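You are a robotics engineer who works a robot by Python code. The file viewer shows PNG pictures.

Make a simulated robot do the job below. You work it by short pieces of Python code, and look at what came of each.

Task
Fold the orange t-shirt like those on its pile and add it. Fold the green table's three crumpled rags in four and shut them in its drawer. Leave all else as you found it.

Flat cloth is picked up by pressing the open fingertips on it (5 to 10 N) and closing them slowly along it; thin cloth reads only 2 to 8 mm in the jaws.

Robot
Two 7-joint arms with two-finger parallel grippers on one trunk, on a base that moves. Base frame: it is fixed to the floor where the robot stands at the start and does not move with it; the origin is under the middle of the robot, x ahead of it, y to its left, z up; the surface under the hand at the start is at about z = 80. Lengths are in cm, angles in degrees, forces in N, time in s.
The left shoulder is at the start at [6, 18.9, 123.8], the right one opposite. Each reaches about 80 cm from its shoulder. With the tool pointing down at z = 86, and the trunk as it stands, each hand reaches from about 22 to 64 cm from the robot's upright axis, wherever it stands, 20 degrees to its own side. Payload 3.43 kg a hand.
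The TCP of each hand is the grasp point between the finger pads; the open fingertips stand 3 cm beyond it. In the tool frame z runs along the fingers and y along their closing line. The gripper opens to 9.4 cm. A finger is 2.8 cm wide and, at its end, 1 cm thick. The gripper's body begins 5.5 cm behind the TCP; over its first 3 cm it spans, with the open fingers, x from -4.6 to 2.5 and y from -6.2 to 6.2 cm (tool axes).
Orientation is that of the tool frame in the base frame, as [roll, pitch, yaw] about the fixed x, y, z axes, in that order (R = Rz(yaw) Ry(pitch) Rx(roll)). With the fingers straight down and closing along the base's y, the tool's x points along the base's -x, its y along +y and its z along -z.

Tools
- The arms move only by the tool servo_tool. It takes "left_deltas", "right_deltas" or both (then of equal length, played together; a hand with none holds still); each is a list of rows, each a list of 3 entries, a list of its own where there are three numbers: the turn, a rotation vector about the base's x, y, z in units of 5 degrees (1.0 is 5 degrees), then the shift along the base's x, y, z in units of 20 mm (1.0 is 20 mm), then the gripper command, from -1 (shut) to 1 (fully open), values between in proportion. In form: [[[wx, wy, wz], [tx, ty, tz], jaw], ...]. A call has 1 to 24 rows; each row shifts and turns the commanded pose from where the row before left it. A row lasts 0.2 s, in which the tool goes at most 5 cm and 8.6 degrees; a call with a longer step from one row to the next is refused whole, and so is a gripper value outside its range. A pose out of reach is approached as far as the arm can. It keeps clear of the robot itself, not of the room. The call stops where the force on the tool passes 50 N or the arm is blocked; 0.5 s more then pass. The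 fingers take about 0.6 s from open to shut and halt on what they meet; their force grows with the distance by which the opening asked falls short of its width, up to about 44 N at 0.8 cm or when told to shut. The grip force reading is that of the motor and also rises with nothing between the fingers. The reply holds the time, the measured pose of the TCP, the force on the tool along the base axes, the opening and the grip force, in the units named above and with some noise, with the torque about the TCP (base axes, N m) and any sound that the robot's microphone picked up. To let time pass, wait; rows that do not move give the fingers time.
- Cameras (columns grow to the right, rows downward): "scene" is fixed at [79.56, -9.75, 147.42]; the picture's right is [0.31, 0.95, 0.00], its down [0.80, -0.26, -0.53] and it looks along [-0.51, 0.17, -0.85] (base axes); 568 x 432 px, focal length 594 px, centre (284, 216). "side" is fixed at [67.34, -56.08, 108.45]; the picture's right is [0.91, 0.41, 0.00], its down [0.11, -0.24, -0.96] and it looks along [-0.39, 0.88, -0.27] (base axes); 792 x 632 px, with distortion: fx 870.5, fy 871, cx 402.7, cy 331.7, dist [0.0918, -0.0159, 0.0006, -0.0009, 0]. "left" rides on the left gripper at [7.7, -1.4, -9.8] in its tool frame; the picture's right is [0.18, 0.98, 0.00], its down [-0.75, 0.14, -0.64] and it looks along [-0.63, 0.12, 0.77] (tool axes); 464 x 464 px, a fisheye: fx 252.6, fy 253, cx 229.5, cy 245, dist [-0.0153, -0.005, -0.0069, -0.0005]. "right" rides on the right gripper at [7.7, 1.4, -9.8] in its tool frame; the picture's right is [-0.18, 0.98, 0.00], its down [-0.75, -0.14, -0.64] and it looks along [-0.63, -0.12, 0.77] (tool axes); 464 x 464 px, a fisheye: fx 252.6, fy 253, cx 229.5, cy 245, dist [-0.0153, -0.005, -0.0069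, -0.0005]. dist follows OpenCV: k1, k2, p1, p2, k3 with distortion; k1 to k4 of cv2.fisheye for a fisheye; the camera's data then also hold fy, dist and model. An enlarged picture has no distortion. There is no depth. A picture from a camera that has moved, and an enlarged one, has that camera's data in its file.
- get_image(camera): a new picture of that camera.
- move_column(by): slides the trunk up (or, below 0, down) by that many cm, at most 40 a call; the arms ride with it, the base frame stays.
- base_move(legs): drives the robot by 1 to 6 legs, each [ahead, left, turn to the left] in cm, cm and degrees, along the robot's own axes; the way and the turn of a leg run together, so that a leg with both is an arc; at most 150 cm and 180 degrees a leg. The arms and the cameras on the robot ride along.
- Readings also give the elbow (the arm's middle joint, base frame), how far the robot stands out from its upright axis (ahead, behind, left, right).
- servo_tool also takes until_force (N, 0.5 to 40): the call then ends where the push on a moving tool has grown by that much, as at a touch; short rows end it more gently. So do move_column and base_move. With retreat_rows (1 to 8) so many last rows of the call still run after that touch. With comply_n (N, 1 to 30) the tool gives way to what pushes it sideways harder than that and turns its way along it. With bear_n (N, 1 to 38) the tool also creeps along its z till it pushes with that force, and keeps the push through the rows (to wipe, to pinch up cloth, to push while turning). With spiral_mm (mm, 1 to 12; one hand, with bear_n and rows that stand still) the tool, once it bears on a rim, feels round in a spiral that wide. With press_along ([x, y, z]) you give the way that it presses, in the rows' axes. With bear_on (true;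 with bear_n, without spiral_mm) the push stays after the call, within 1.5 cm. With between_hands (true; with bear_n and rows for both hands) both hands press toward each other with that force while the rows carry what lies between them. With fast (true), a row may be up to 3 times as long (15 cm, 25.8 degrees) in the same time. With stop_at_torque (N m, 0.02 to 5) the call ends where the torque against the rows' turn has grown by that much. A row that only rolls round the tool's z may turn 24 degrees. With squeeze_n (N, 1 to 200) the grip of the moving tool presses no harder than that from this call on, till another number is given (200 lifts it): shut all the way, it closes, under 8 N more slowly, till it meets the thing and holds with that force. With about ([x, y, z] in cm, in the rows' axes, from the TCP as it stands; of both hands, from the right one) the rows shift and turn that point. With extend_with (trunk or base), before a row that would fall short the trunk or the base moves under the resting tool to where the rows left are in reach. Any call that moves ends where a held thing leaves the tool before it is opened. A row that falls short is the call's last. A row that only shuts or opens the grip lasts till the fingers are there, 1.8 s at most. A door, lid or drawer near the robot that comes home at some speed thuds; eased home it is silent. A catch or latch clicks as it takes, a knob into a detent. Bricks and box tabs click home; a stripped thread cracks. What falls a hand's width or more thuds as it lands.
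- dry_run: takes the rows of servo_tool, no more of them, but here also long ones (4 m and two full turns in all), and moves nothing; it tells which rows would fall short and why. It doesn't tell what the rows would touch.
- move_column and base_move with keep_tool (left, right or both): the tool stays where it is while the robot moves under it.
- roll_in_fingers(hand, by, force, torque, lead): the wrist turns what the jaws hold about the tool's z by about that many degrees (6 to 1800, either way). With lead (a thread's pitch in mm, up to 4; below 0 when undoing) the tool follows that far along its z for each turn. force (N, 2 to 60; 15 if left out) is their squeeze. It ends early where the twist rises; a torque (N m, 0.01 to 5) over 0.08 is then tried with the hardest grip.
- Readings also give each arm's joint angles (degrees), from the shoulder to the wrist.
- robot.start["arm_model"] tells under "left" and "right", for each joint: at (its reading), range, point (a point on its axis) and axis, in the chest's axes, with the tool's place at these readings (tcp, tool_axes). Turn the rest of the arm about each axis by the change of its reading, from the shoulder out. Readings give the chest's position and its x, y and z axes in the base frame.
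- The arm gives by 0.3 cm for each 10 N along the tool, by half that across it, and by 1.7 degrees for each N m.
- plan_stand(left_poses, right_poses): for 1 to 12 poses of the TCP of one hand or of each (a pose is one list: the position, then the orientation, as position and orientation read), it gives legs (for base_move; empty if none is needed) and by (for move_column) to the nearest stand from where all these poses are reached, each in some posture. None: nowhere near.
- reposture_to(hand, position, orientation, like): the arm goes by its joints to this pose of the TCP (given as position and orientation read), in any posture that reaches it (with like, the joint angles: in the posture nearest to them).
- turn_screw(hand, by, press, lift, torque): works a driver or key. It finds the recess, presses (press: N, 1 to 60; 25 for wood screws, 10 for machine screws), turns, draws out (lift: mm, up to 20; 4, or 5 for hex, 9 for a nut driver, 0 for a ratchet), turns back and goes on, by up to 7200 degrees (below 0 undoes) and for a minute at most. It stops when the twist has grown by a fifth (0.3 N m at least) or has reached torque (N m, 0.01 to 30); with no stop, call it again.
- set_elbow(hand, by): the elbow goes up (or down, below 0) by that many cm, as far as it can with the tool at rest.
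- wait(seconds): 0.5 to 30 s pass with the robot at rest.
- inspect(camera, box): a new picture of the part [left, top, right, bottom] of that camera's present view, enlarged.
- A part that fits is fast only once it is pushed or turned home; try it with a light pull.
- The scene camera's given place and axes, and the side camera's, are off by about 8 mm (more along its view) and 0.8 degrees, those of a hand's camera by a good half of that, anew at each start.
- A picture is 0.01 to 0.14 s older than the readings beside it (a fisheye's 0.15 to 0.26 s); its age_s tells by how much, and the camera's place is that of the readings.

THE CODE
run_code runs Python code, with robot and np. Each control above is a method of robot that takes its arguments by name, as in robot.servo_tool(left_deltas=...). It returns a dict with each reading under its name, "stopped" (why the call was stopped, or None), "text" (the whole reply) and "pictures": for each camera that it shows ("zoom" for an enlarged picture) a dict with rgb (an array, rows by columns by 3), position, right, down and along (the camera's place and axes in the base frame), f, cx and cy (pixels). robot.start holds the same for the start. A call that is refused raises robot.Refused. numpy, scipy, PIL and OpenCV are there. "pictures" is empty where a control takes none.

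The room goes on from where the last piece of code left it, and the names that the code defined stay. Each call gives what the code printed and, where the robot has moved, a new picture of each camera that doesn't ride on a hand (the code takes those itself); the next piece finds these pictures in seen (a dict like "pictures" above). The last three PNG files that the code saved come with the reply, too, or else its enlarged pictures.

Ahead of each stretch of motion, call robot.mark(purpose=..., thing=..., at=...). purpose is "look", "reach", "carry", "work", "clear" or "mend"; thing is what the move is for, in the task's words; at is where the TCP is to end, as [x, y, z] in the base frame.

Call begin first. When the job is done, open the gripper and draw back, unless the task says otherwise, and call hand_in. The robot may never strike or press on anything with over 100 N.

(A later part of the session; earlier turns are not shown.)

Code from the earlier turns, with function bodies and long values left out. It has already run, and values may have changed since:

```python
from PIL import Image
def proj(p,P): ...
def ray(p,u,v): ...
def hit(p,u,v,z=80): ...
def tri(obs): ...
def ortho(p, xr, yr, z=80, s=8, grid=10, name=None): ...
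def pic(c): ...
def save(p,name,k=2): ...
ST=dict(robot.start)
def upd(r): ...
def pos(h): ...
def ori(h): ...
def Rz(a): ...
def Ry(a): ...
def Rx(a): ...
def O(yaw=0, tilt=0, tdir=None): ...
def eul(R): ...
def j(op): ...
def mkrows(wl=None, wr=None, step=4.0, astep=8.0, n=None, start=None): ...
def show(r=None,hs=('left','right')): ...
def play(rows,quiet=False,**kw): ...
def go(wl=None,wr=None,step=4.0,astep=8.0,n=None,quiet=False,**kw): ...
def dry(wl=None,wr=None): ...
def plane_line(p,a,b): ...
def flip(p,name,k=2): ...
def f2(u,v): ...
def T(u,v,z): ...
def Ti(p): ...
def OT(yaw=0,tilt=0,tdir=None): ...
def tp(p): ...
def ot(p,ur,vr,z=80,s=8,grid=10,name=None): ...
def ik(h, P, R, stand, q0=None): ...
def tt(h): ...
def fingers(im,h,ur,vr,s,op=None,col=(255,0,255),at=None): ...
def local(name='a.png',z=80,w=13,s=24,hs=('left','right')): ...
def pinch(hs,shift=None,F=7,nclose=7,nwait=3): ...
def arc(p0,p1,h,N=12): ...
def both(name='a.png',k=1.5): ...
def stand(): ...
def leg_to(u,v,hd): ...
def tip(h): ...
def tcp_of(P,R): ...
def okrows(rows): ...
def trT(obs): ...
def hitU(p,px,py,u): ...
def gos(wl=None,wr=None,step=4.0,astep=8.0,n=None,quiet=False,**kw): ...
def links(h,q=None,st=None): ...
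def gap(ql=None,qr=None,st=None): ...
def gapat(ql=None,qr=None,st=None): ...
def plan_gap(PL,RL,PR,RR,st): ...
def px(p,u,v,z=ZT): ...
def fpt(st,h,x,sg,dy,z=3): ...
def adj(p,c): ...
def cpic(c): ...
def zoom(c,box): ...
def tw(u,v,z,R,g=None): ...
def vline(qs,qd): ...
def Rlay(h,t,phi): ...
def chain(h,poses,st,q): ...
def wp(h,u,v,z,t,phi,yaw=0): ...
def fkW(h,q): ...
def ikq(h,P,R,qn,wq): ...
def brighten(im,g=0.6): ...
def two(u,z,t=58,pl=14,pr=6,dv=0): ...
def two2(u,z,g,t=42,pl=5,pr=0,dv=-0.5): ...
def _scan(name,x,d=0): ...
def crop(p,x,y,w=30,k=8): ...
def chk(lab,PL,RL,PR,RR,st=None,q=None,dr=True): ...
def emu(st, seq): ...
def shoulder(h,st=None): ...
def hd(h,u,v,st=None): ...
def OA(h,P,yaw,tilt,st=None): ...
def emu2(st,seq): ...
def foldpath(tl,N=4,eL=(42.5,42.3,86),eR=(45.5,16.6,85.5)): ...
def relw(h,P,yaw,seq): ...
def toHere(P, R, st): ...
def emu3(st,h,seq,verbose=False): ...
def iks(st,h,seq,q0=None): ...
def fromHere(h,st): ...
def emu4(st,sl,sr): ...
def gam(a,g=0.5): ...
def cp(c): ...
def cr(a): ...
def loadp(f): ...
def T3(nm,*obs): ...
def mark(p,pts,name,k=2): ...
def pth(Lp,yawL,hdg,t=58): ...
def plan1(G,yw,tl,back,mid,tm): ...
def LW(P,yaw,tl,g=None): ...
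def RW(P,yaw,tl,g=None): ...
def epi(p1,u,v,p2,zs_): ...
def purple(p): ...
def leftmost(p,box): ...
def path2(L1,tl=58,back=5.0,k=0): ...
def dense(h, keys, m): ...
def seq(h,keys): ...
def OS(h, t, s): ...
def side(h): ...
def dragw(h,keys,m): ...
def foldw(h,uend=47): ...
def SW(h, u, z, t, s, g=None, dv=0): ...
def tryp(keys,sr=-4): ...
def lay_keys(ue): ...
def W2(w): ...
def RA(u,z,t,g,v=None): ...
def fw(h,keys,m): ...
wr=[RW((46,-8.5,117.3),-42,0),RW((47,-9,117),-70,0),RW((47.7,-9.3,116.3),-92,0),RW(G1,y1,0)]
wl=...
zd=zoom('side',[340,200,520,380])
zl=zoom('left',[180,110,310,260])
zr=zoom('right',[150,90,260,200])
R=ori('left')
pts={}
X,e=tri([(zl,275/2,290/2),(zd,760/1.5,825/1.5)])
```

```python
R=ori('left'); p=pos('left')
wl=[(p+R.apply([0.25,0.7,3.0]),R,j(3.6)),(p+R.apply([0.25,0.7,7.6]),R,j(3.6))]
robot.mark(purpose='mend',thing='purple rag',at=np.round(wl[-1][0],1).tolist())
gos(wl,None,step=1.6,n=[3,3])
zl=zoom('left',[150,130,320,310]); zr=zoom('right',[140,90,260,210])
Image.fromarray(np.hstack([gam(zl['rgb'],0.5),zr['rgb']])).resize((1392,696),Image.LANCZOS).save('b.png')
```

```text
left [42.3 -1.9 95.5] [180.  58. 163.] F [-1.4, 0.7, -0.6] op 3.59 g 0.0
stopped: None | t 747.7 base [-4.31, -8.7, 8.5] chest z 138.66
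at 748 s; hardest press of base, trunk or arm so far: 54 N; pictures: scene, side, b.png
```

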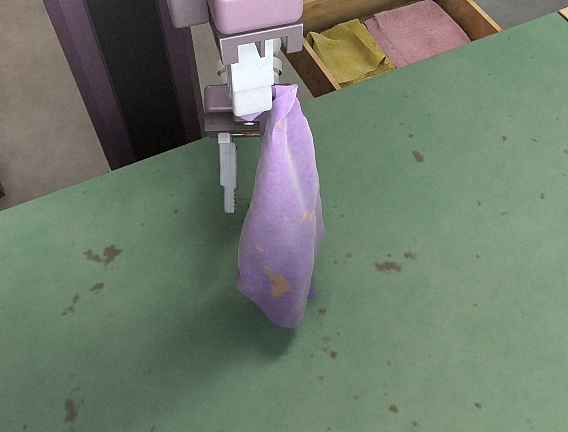

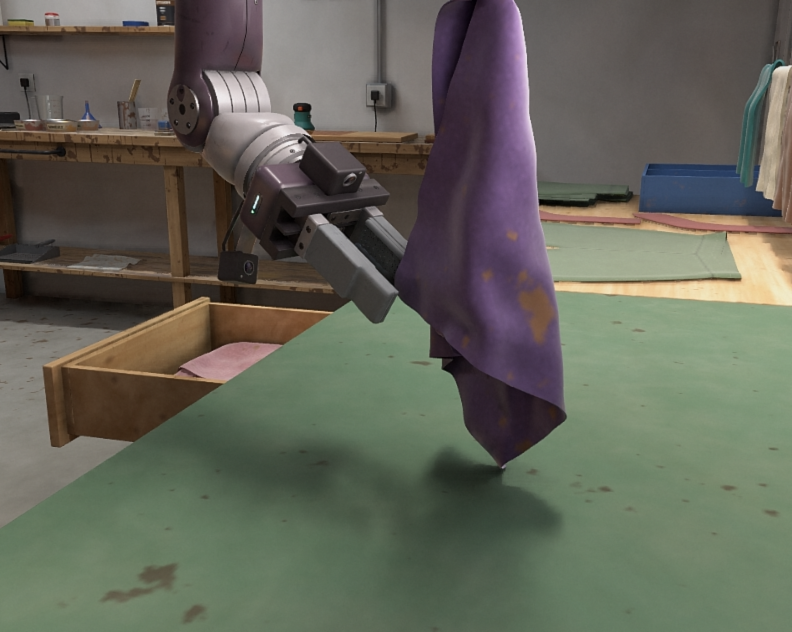

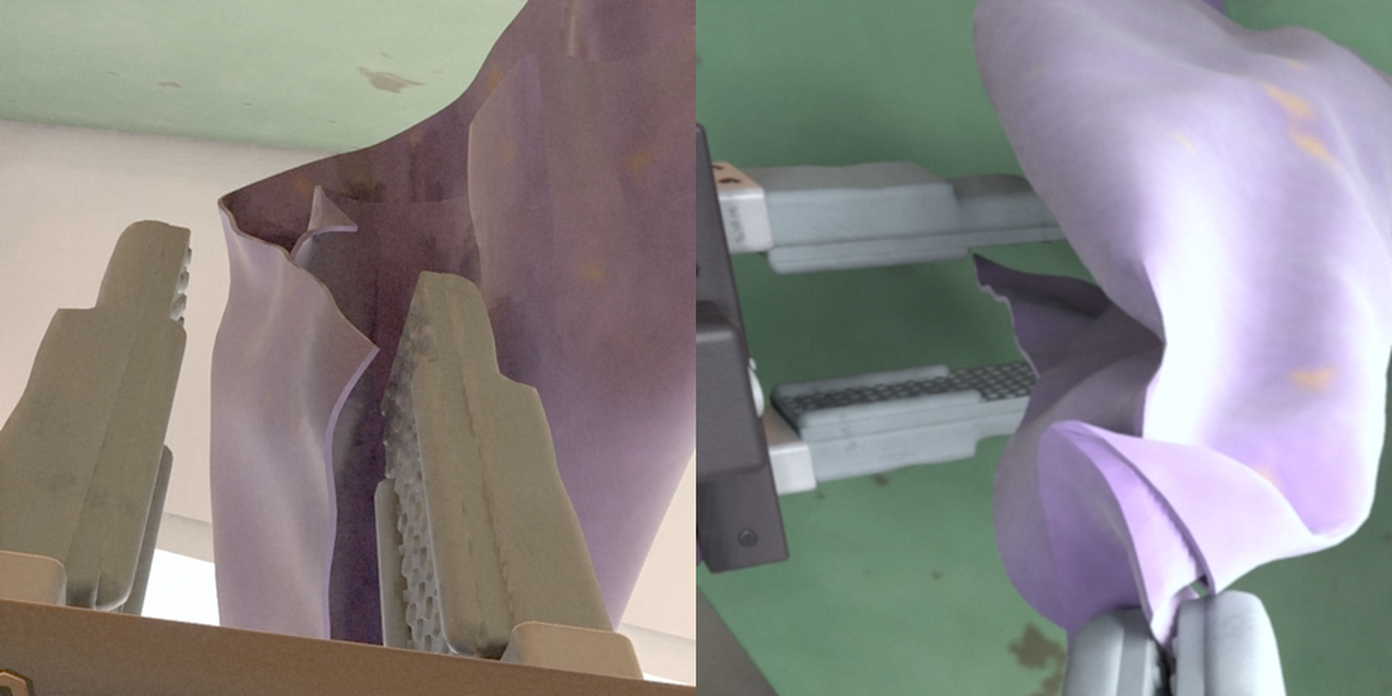

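```python
gos([(None,None,-1.),(None,None,-1.)],None,n=[4,2])
L=Ti(tip('left')); Rr=Ti(tip('right')); print(L,Rr)
kl=[(*L,-24.5,58),(40,-2,102,-42,36),(36,3,110,-65,14),(31,6,117.5,-90,0)]
kr=[(*Rr,-100,0),(43,-14,117,-97,0),(37,-18.5,117.3,-93,0),(31,-21,116.6,-90,0)]
wl=dense('left',kl,5); wr=dense('right',kr,5)
robot.mark(purpose='mend',thing='purple rag',at=np.round(wl[-1][0],1).tolist())
gos(wl,wr,step=4,astep=8.4)
print(ST['left_joint angles'],ST['right_joint angles'],gap())
both('c.png')
```

```text
left [42.2 -1.9 95.6] [180.  58. 163.] F [-1.4, 0.5, -0.7] op 0.18 g 44.7
stopped: None | t 749.2 base [-4.31, -8.7, 8.5] chest z 138.66
[43.95464434 -8.46270735 93.97024463] [ 48.00607569  -9.50671859 115.24007768]
left [ 29.8   9.9 120.5] [180.  -0.  98.] F [-0.5, -3.4, -0.4] op 0.18 g 44.0
right [ 33.4 -16.7 119.6] [180.   0.  97.] F [-0.6, 3.9, 0.3] op 0.18 g 43.0
stopped: None | t 752.7 base [-4.31, -8.7, 8.5] chest z 139.0
[-10.8, 16.7, 21.2, 119.1, -0.4, 22.8, -79.4] [-10.0, 23.9, 10.7, 126.2, -0.9, 19.1, 101.8] 26.7
at 753 s; hardest press of base, trunk or arm so far: 54 N; pictures: scene, side, c.png
```

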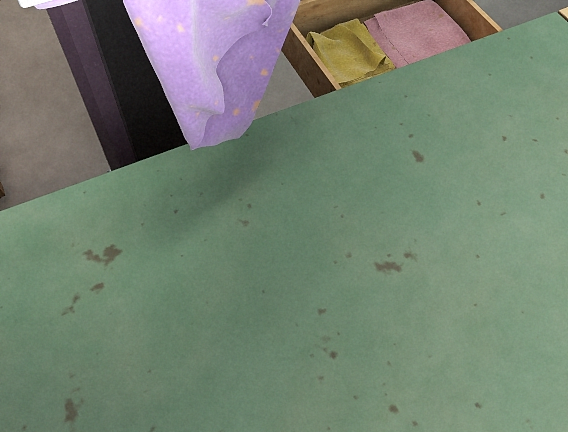

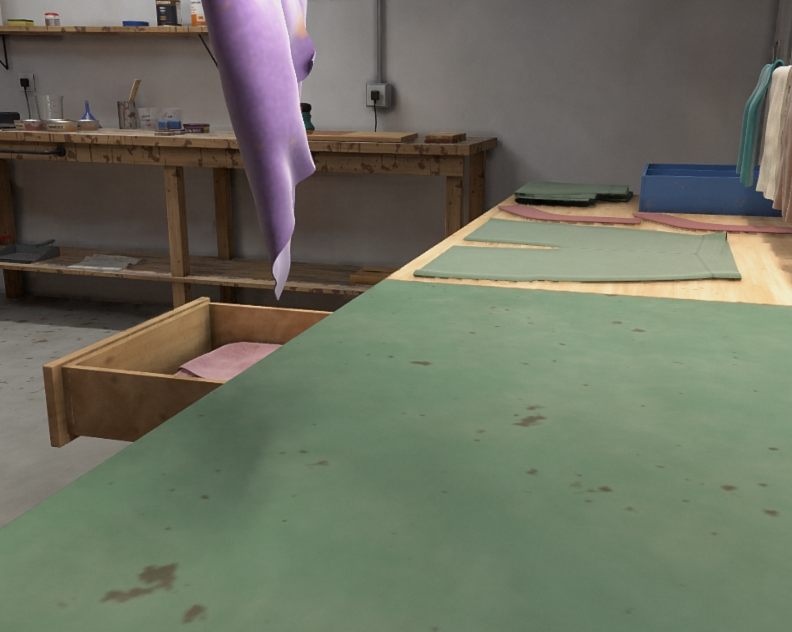

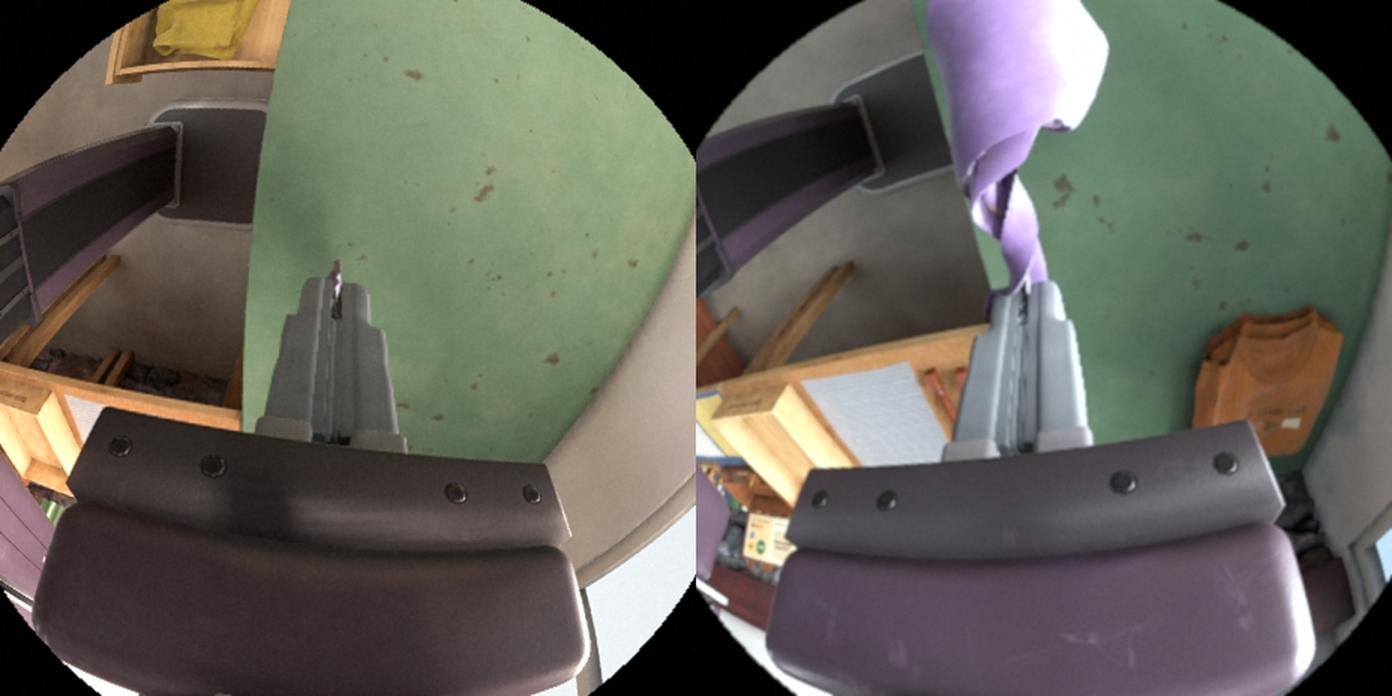

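```python
wl=[LW((38,3,116),-90,0),LW((45,2,113.5),-90,0)]; wr=[RW((38,-19,115.5),-90,0),RW((45,-18,113),-90,0)]
robot.mark(purpose='mend',thing='purple rag',at=np.round(wl[-1][0],1).tolist())
gos(wl,wr,step=3)
zs=zoom('scene',[90,0,400,280]); Image.fromarray(zs['rgb']).resize((1136,864),Image.LANCZOS).save('a.png'); both('c.png')
```

```text
left [ 44.5   7.9 116.4] [-180.    0.   97.] F [-0.7, 0.1, -0.8] op 0.18 g 43.4
right [ 47.2 -12.  115.9] [-180.    0.   97.] F [-0.3, 0.5, -0.2] op 0.18 g 43.5
stopped: None | t 755.4 base [-4.31, -8.7, 8.5] chest z 139.01
at 756 s; hardest press of base, trunk or arm so far: 54 N; pictures: scene, side, a.png, c.png
```

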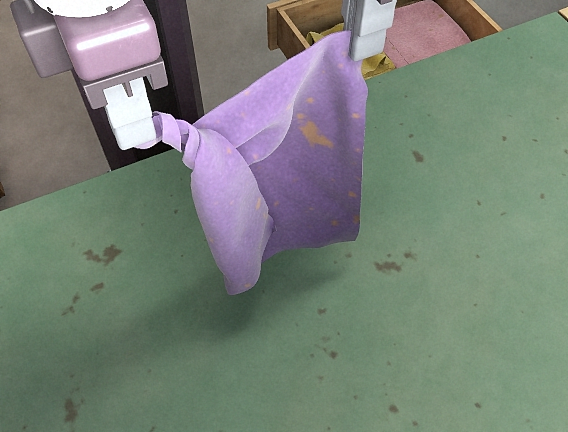

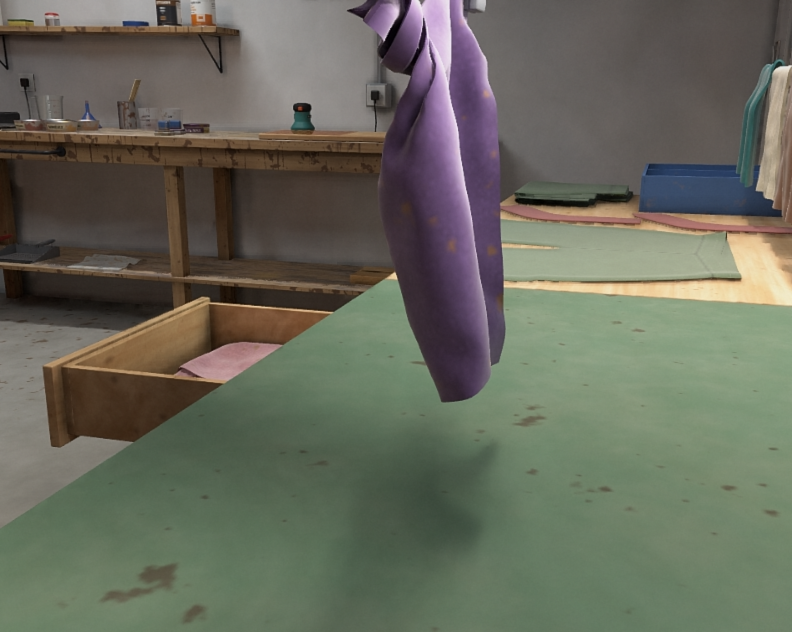

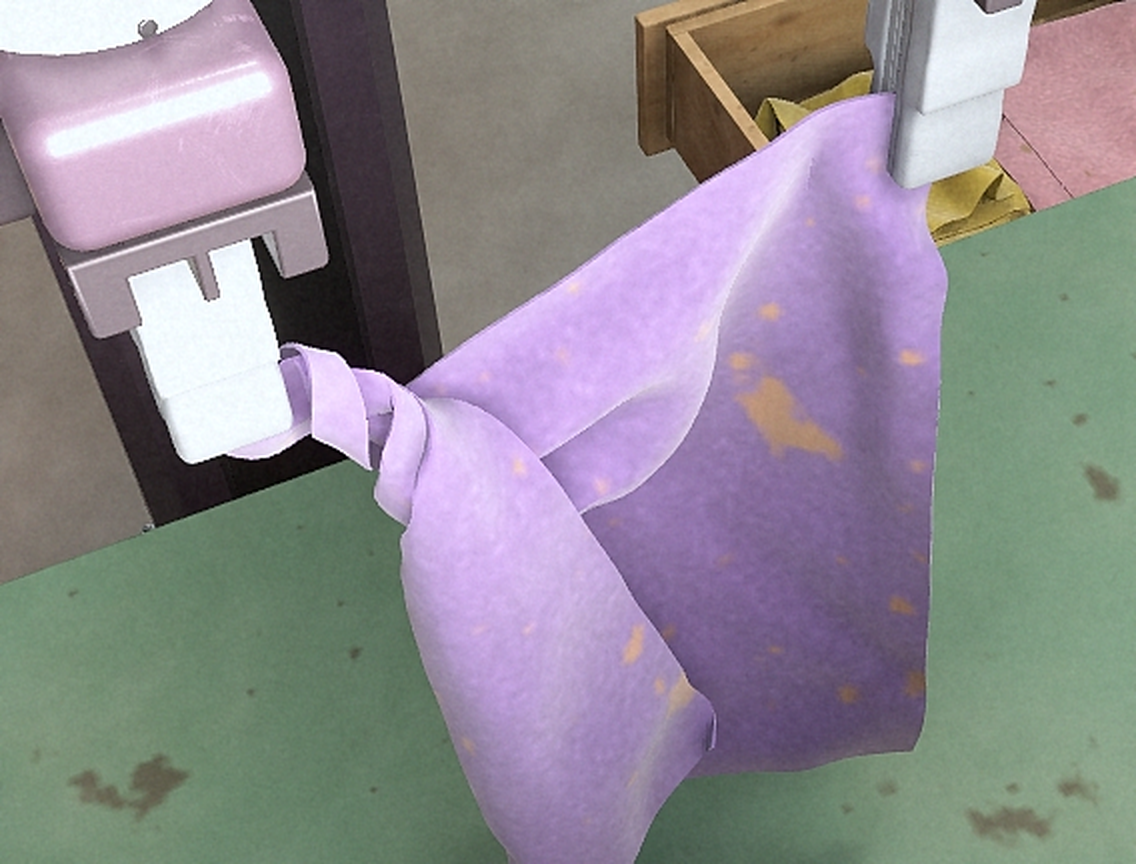

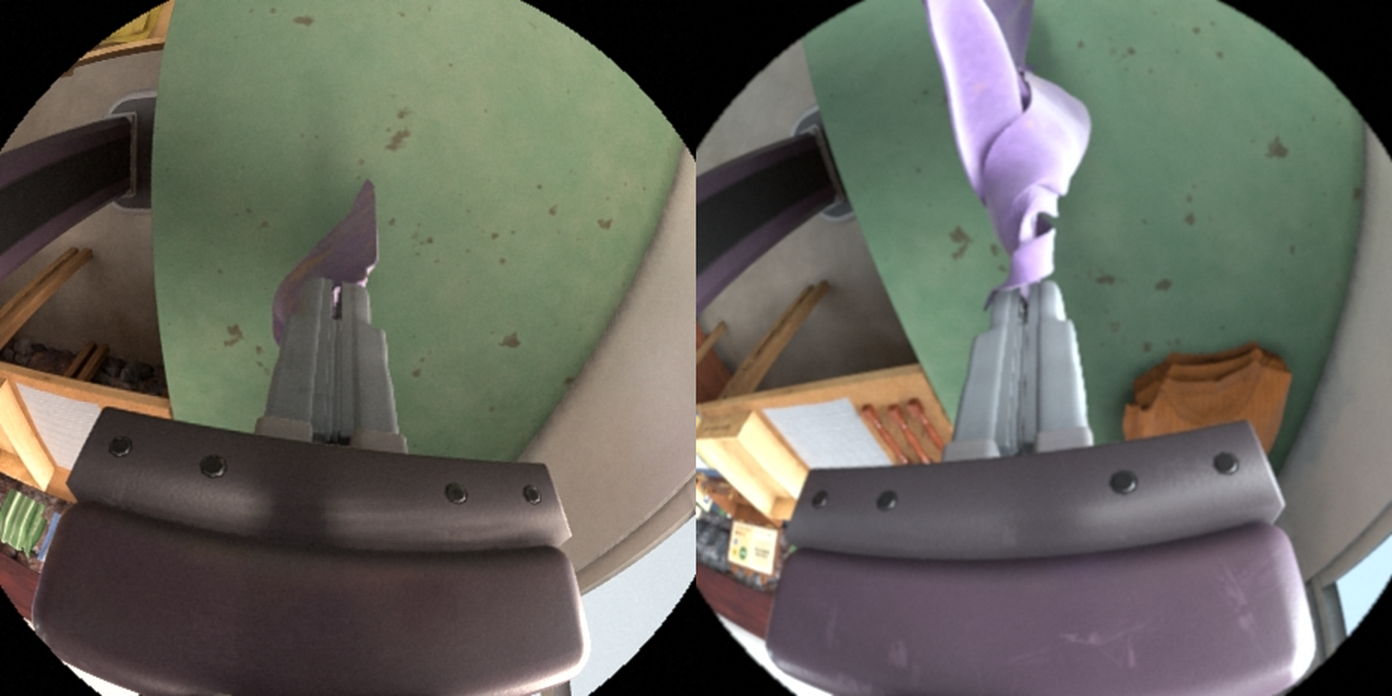

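```python
wl=[LW((45.2,1.5,114),-88,0),LW((45.5,1,117),-80,0),LW((45.5,0.5,118),-70,0)]
wr=[RW((45,-18.3,113.3),-90,0,j(3.2)),RW((41,-24,112),-55,0),RW((34,-23,103),22,0,j(4))]
robot.mark(purpose='mend',thing='purple rag',at=np.round(wr[-1][0],1).tolist())
gos(wl,wr,step=3,astep=8,n=[3,1,1])
print(ST['left_joint angles'],ST['right_joint angles'],gap())
both('c.png')
```

```text
left [ 45.1   6.4 121. ] [180.   0. 118.] F [-0.8, 0.2, -0.8] op 0.18 g 44.0
right [ 36.6 -18.3 106. ] [ 180.   -0. -150.] F [0.2, 0.1, 0.1] op 4.07 g 0.1
stopped: None | t 761.1 base [-4.31, -8.7, 8.5] chest z 139.01
[-14.3, 40.2, 10.6, 84.8, -0.1, 44.2, -56.3] [-5.4, 45.9, 20.4, 108.8, -0.1, 5.2, -15.9] 26.1
at 762 s; hardest press of base, trunk or arm so far: 54 N; pictures: scene, side, c.png
```

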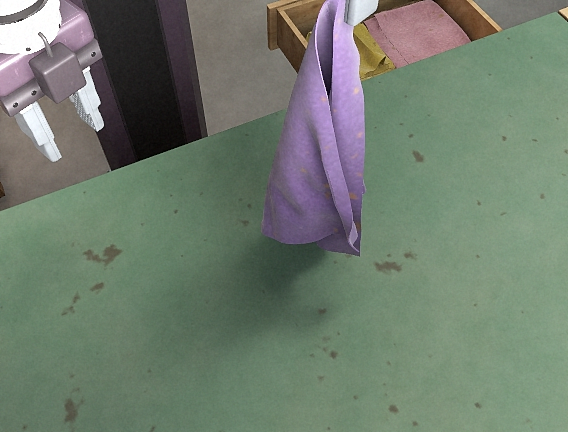

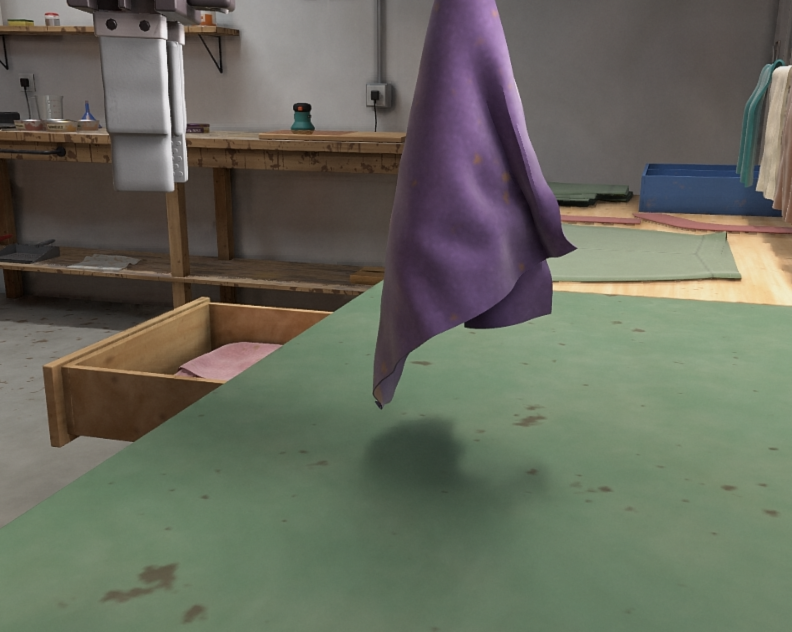

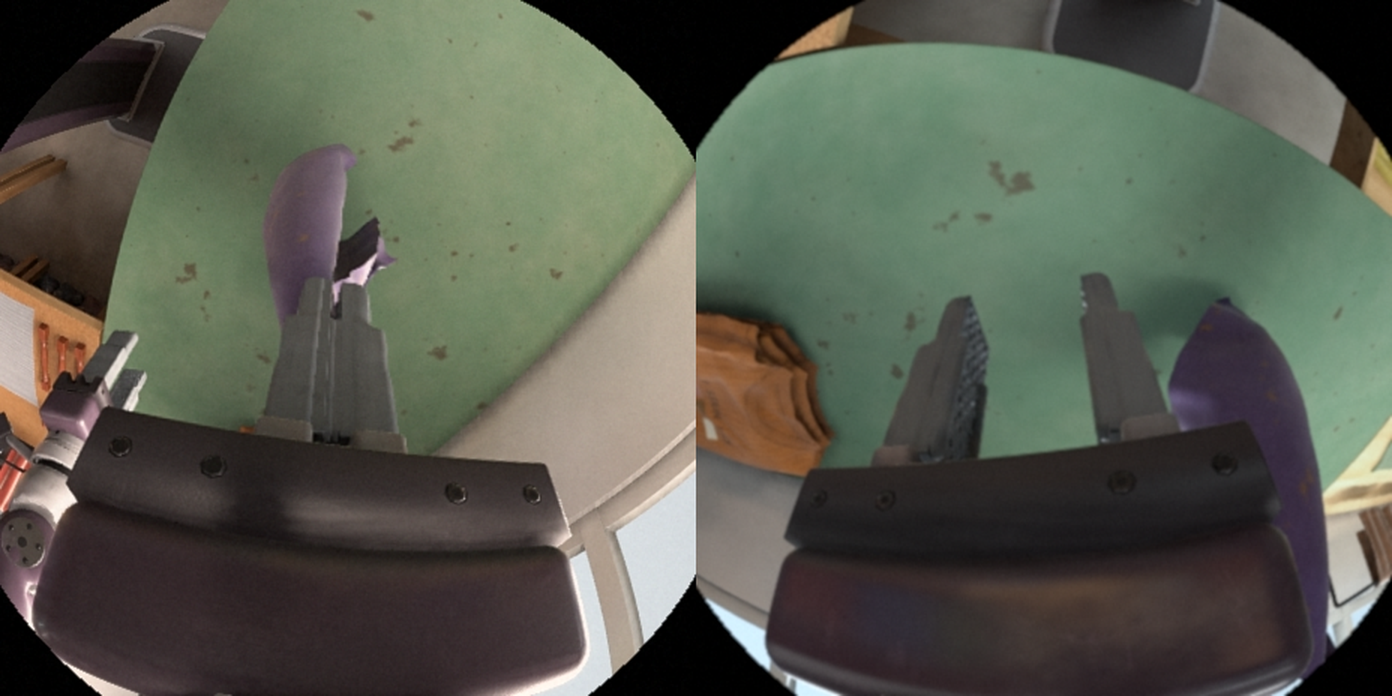

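```python
upd(robot.wait(seconds=1.5))
zs=zoom('scene',[240,0,400,270]); zd=zoom('side',[350,60,600,430]); zs2=zoom('scene',[300,180,390,270])
Image.fromarray(zs['rgb']).resize((1136,864),Image.LANCZOS).save('a.png'); Image.fromarray(gam(zd['rgb'],0.65)).resize((1188,948),Image.LANCZOS).save('b.png')
Image.fromarray(zs2['rgb']).resize((1136,864),Image.LANCZOS).save('c.png')
```

```text
at 766 s; hardest press of base, trunk or arm so far: 54 N; pictures: scene, side, a.png, b.png, c.png
```

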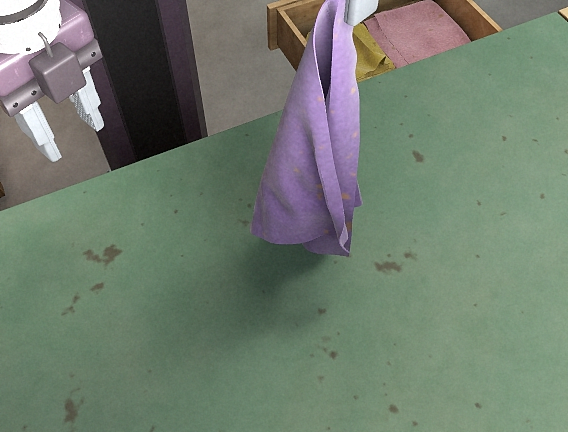

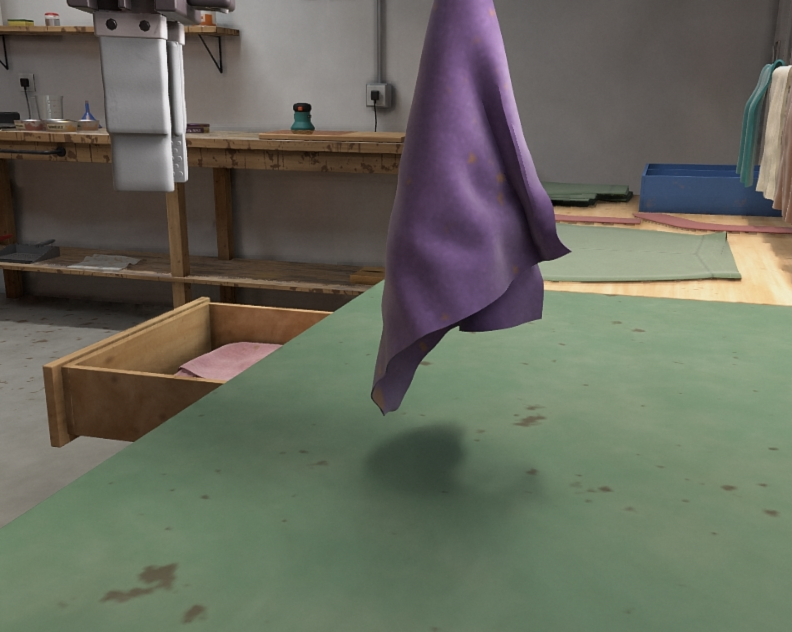

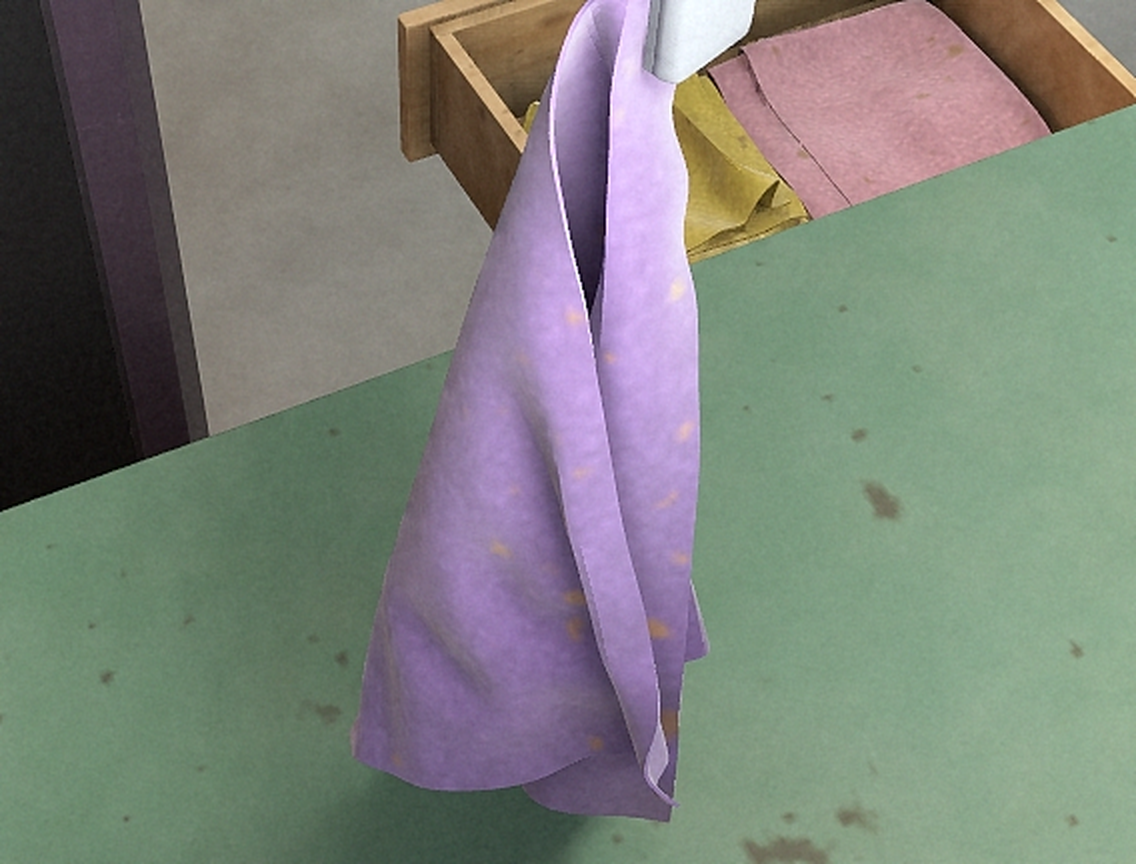

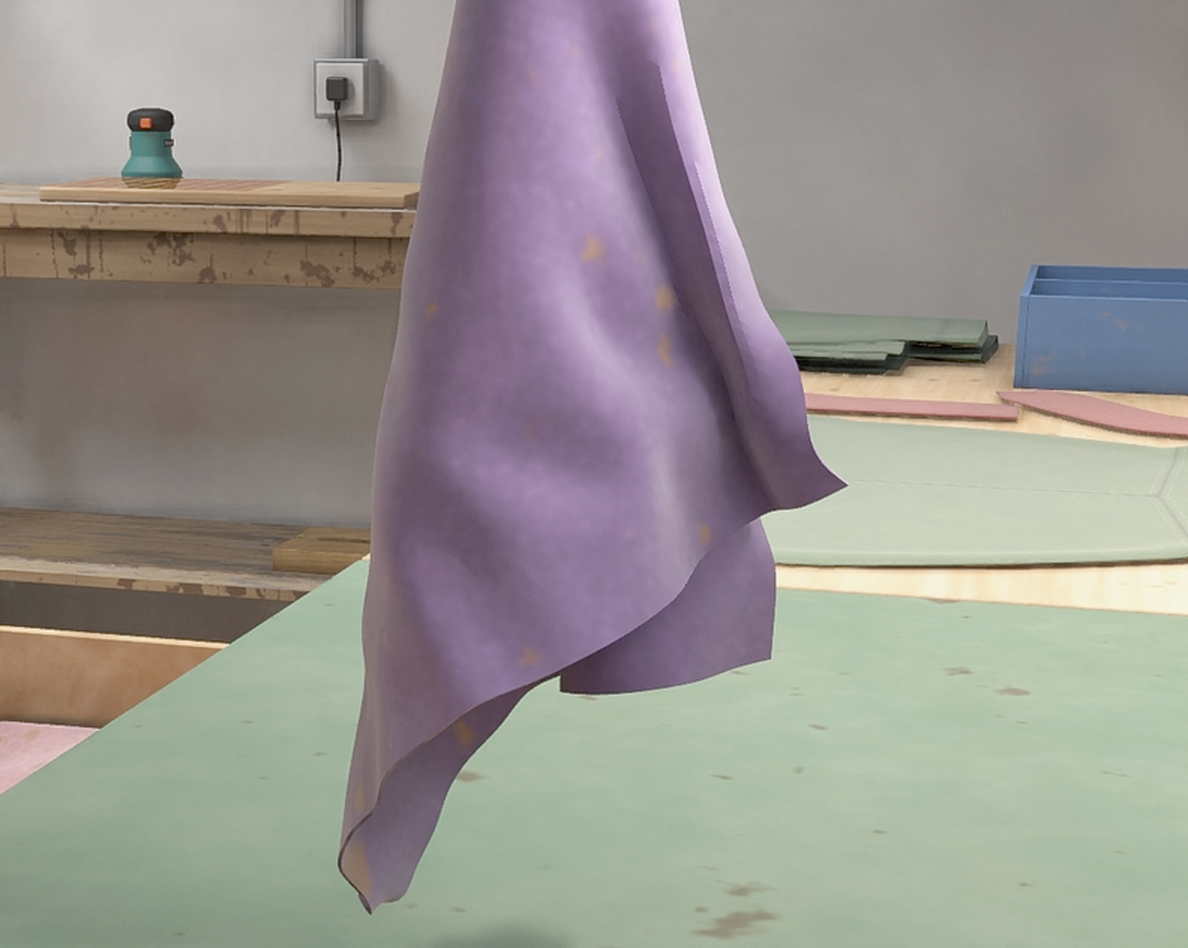

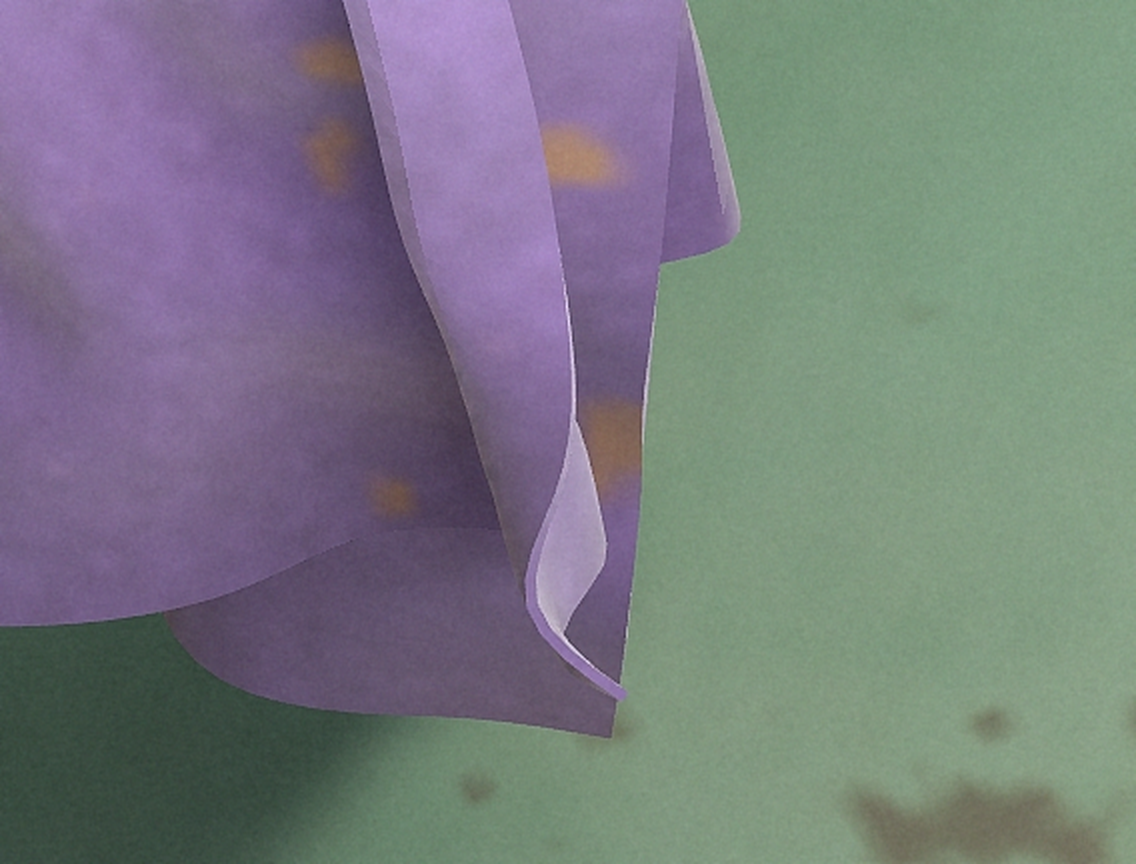

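```python
pts={}
for nm,a,b in(('D',(626,696),(849,485)),('B',(611,738),(772,658)),('Dup',(530,580),(800,375)),('stain',(392,497),(704,533)),('st2',(330,158),(664,350))):
    X,e=tri([(zs2,a[0]/2,a[1]/2),(zd,b[0]/1.5,b[1]/1.5)]); pts[nm]=Ti(X); print(nm,Ti(X).round(1),np.round(e,2))
G0=Ti(tip('left')); print(G0)
pl=pic('left'); X,e=tri([(pl,355/1.5,163/1.5),(zd,370/1.5,913/1.5)]); print('bottom',Ti(X).round(1),e)
```

```text
D [54.5 -2.3 97. ] [0.08 0.08]
B [52.4 -0.8 91.5] [0.07 0.07]
Dup [ 53.6  -3.4 100. ] [0.49 0.49]
stain [50.6 -2.8 95.5] [0.06 0.06]
st2 [ 49.4  -3.2 100.7] [0.02 0.02]
[ 45.59821169   0.43214763 118.02002285]
bottom [43.4  0.2 82.2] [3.542320204808194, 3.5423202048081843]
at 767 s; hardest press of base, trunk or arm so far: 54 N; pictures: none, as the robot has not moved
```

```python
G1=np.array([46.5,0,114.8]); y1=-180
D1=G1+Rz(y1+70).apply(pts['D']-G0); h=60; R=OT(h,58,h); t1=T(*D1)-R.apply([0.7,0,6.5]); print(D1,Ti(t1))
wl=[LW((45.8,0.3,118),-95,0),LW((46,0.2,117.7),-125,0),LW((46.3,0.1,117),-160,0),LW(G1,y1,0)]
wr=[RW((36,-22.7,101.5),25,22,j(4.2)),tw(37,-19.5,100,OT(35,38,22),j(4.4)),tw(37.5,-16,98.7,OT(48,50,42),j(4.6)),(tcp_of(t1,R),R,j(4.8))]
rows=mkrows(wl,wr,3,7); print(len(rows['left']),okrows(rows))
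print(okrows(mkrows(wl+[wl[-1]],wr+[(tcp_of(T(*D1)-R.apply([0.7,0,-2.4]),R),R,j(5))],40,40)))
q=[None,None]
for a,b in zip(wl,wr): chk('',Ti(a[0]+a[1].apply([0,0,3])),a[1],Ti(b[0]+b[1].apply([0,0,3])),b[1],q=q)
```

```text
[40.92907019 -7.44642845 93.81889798] [ 38.35838562 -11.89898473  97.85700686]
17 True
True
 0.0 [-14.  48.  -2.  90.   0.  44. -82.] 0.0 [ -6.  50.  24. 117.   0. -33. -18.] 27.0
 0.0 [ -14.   47.    0.   88.    0.   45. -112.] 0.0 [ -4.  56.  31. 113. -12. -58. -20.] 28.0
 0.0 [ -14.   38.   22.   73.    0.   47. -147.] 0.0 [  4.  63.  36. 101. -37. -65. -21.] 28.5
 0.6 [ -15.   42.   20.   74.   -2.   43. -164.] 0.0 [  6.  69.  36.  86. -59. -63. -11.] 25.3
at 767 s; hardest press of base, trunk or arm so far: 54 N; pictures: scene, side
```

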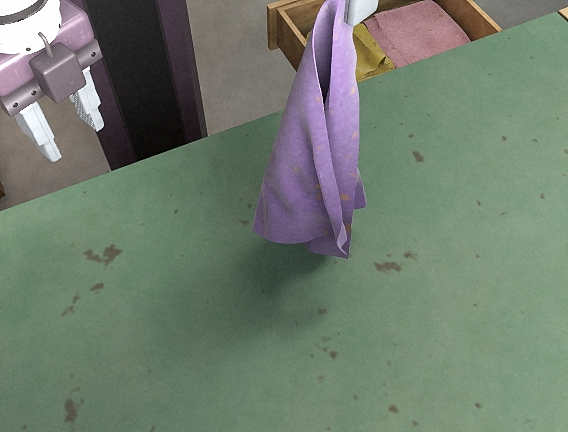

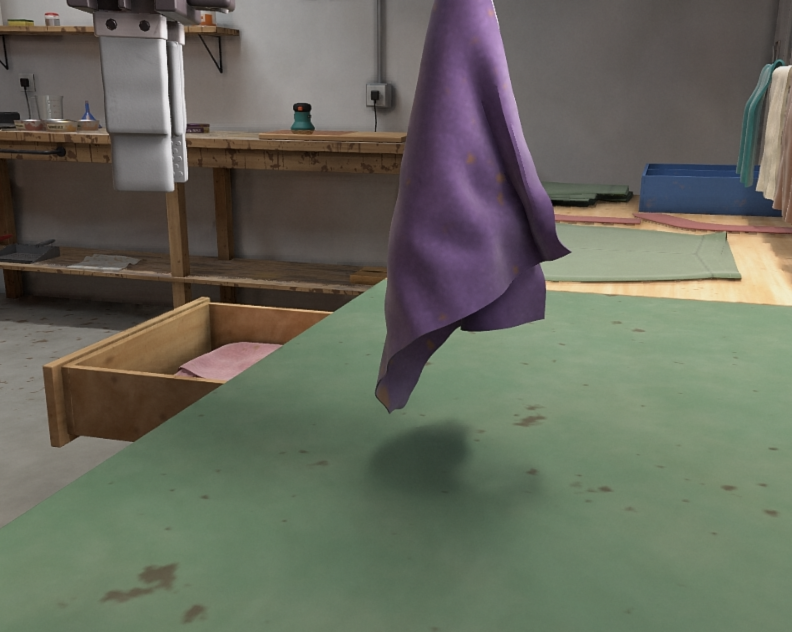

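```python
robot.mark(purpose='mend',thing='purple rag',at=np.round(wr[-1][0],1).tolist())
gos(wl,wr,step=2.5,astep=6)
print(ST['left_joint angles'],ST['right_joint angles'],gap())
upd(robot.wait(seconds=1.5))
zs=zoom('scene',[170,110,340,290]); zr=zoom('right',[150,100,320,280])
Image.fromarray(zs['rgb']).resize((1136,864),Image.LANCZOS).save('a.png'); Image.fromarray(gam(zr['rgb'],0.55)).resize((928,928),Image.LANCZOS).save('b.png')
zd=zoom('side',[280,200,500,400]); Image.fromarray(gam(zd['rgb'],0.65)).resize((1188,948),Image.LANCZOS).save('c.png')
```

```text
left [ 46.    6.  117.8] [-180.   -0.    8.] F [-0.9, -0.1, -0.5] op 0.18 g 44.6
right [38.6 -9.2 99.5] [ 180.   58. -112.] F [0.1, -0.4, 0.5] op 4.66 g 0.1
stopped: None | t 771.6 base [-4.31, -8.7, 8.5] chest z 139.04
[-14.7, 43.7, 14.1, 79.7, -0.4, 42.2, -165.8] [6.7, 71.5, 30.1, 91.0, -59.9, -64.2, -12.8] 25.0
at 774 s; hardest press of base, trunk or arm so far: 54 N; pictures: scene, side, a.png, b.png, c.png
```

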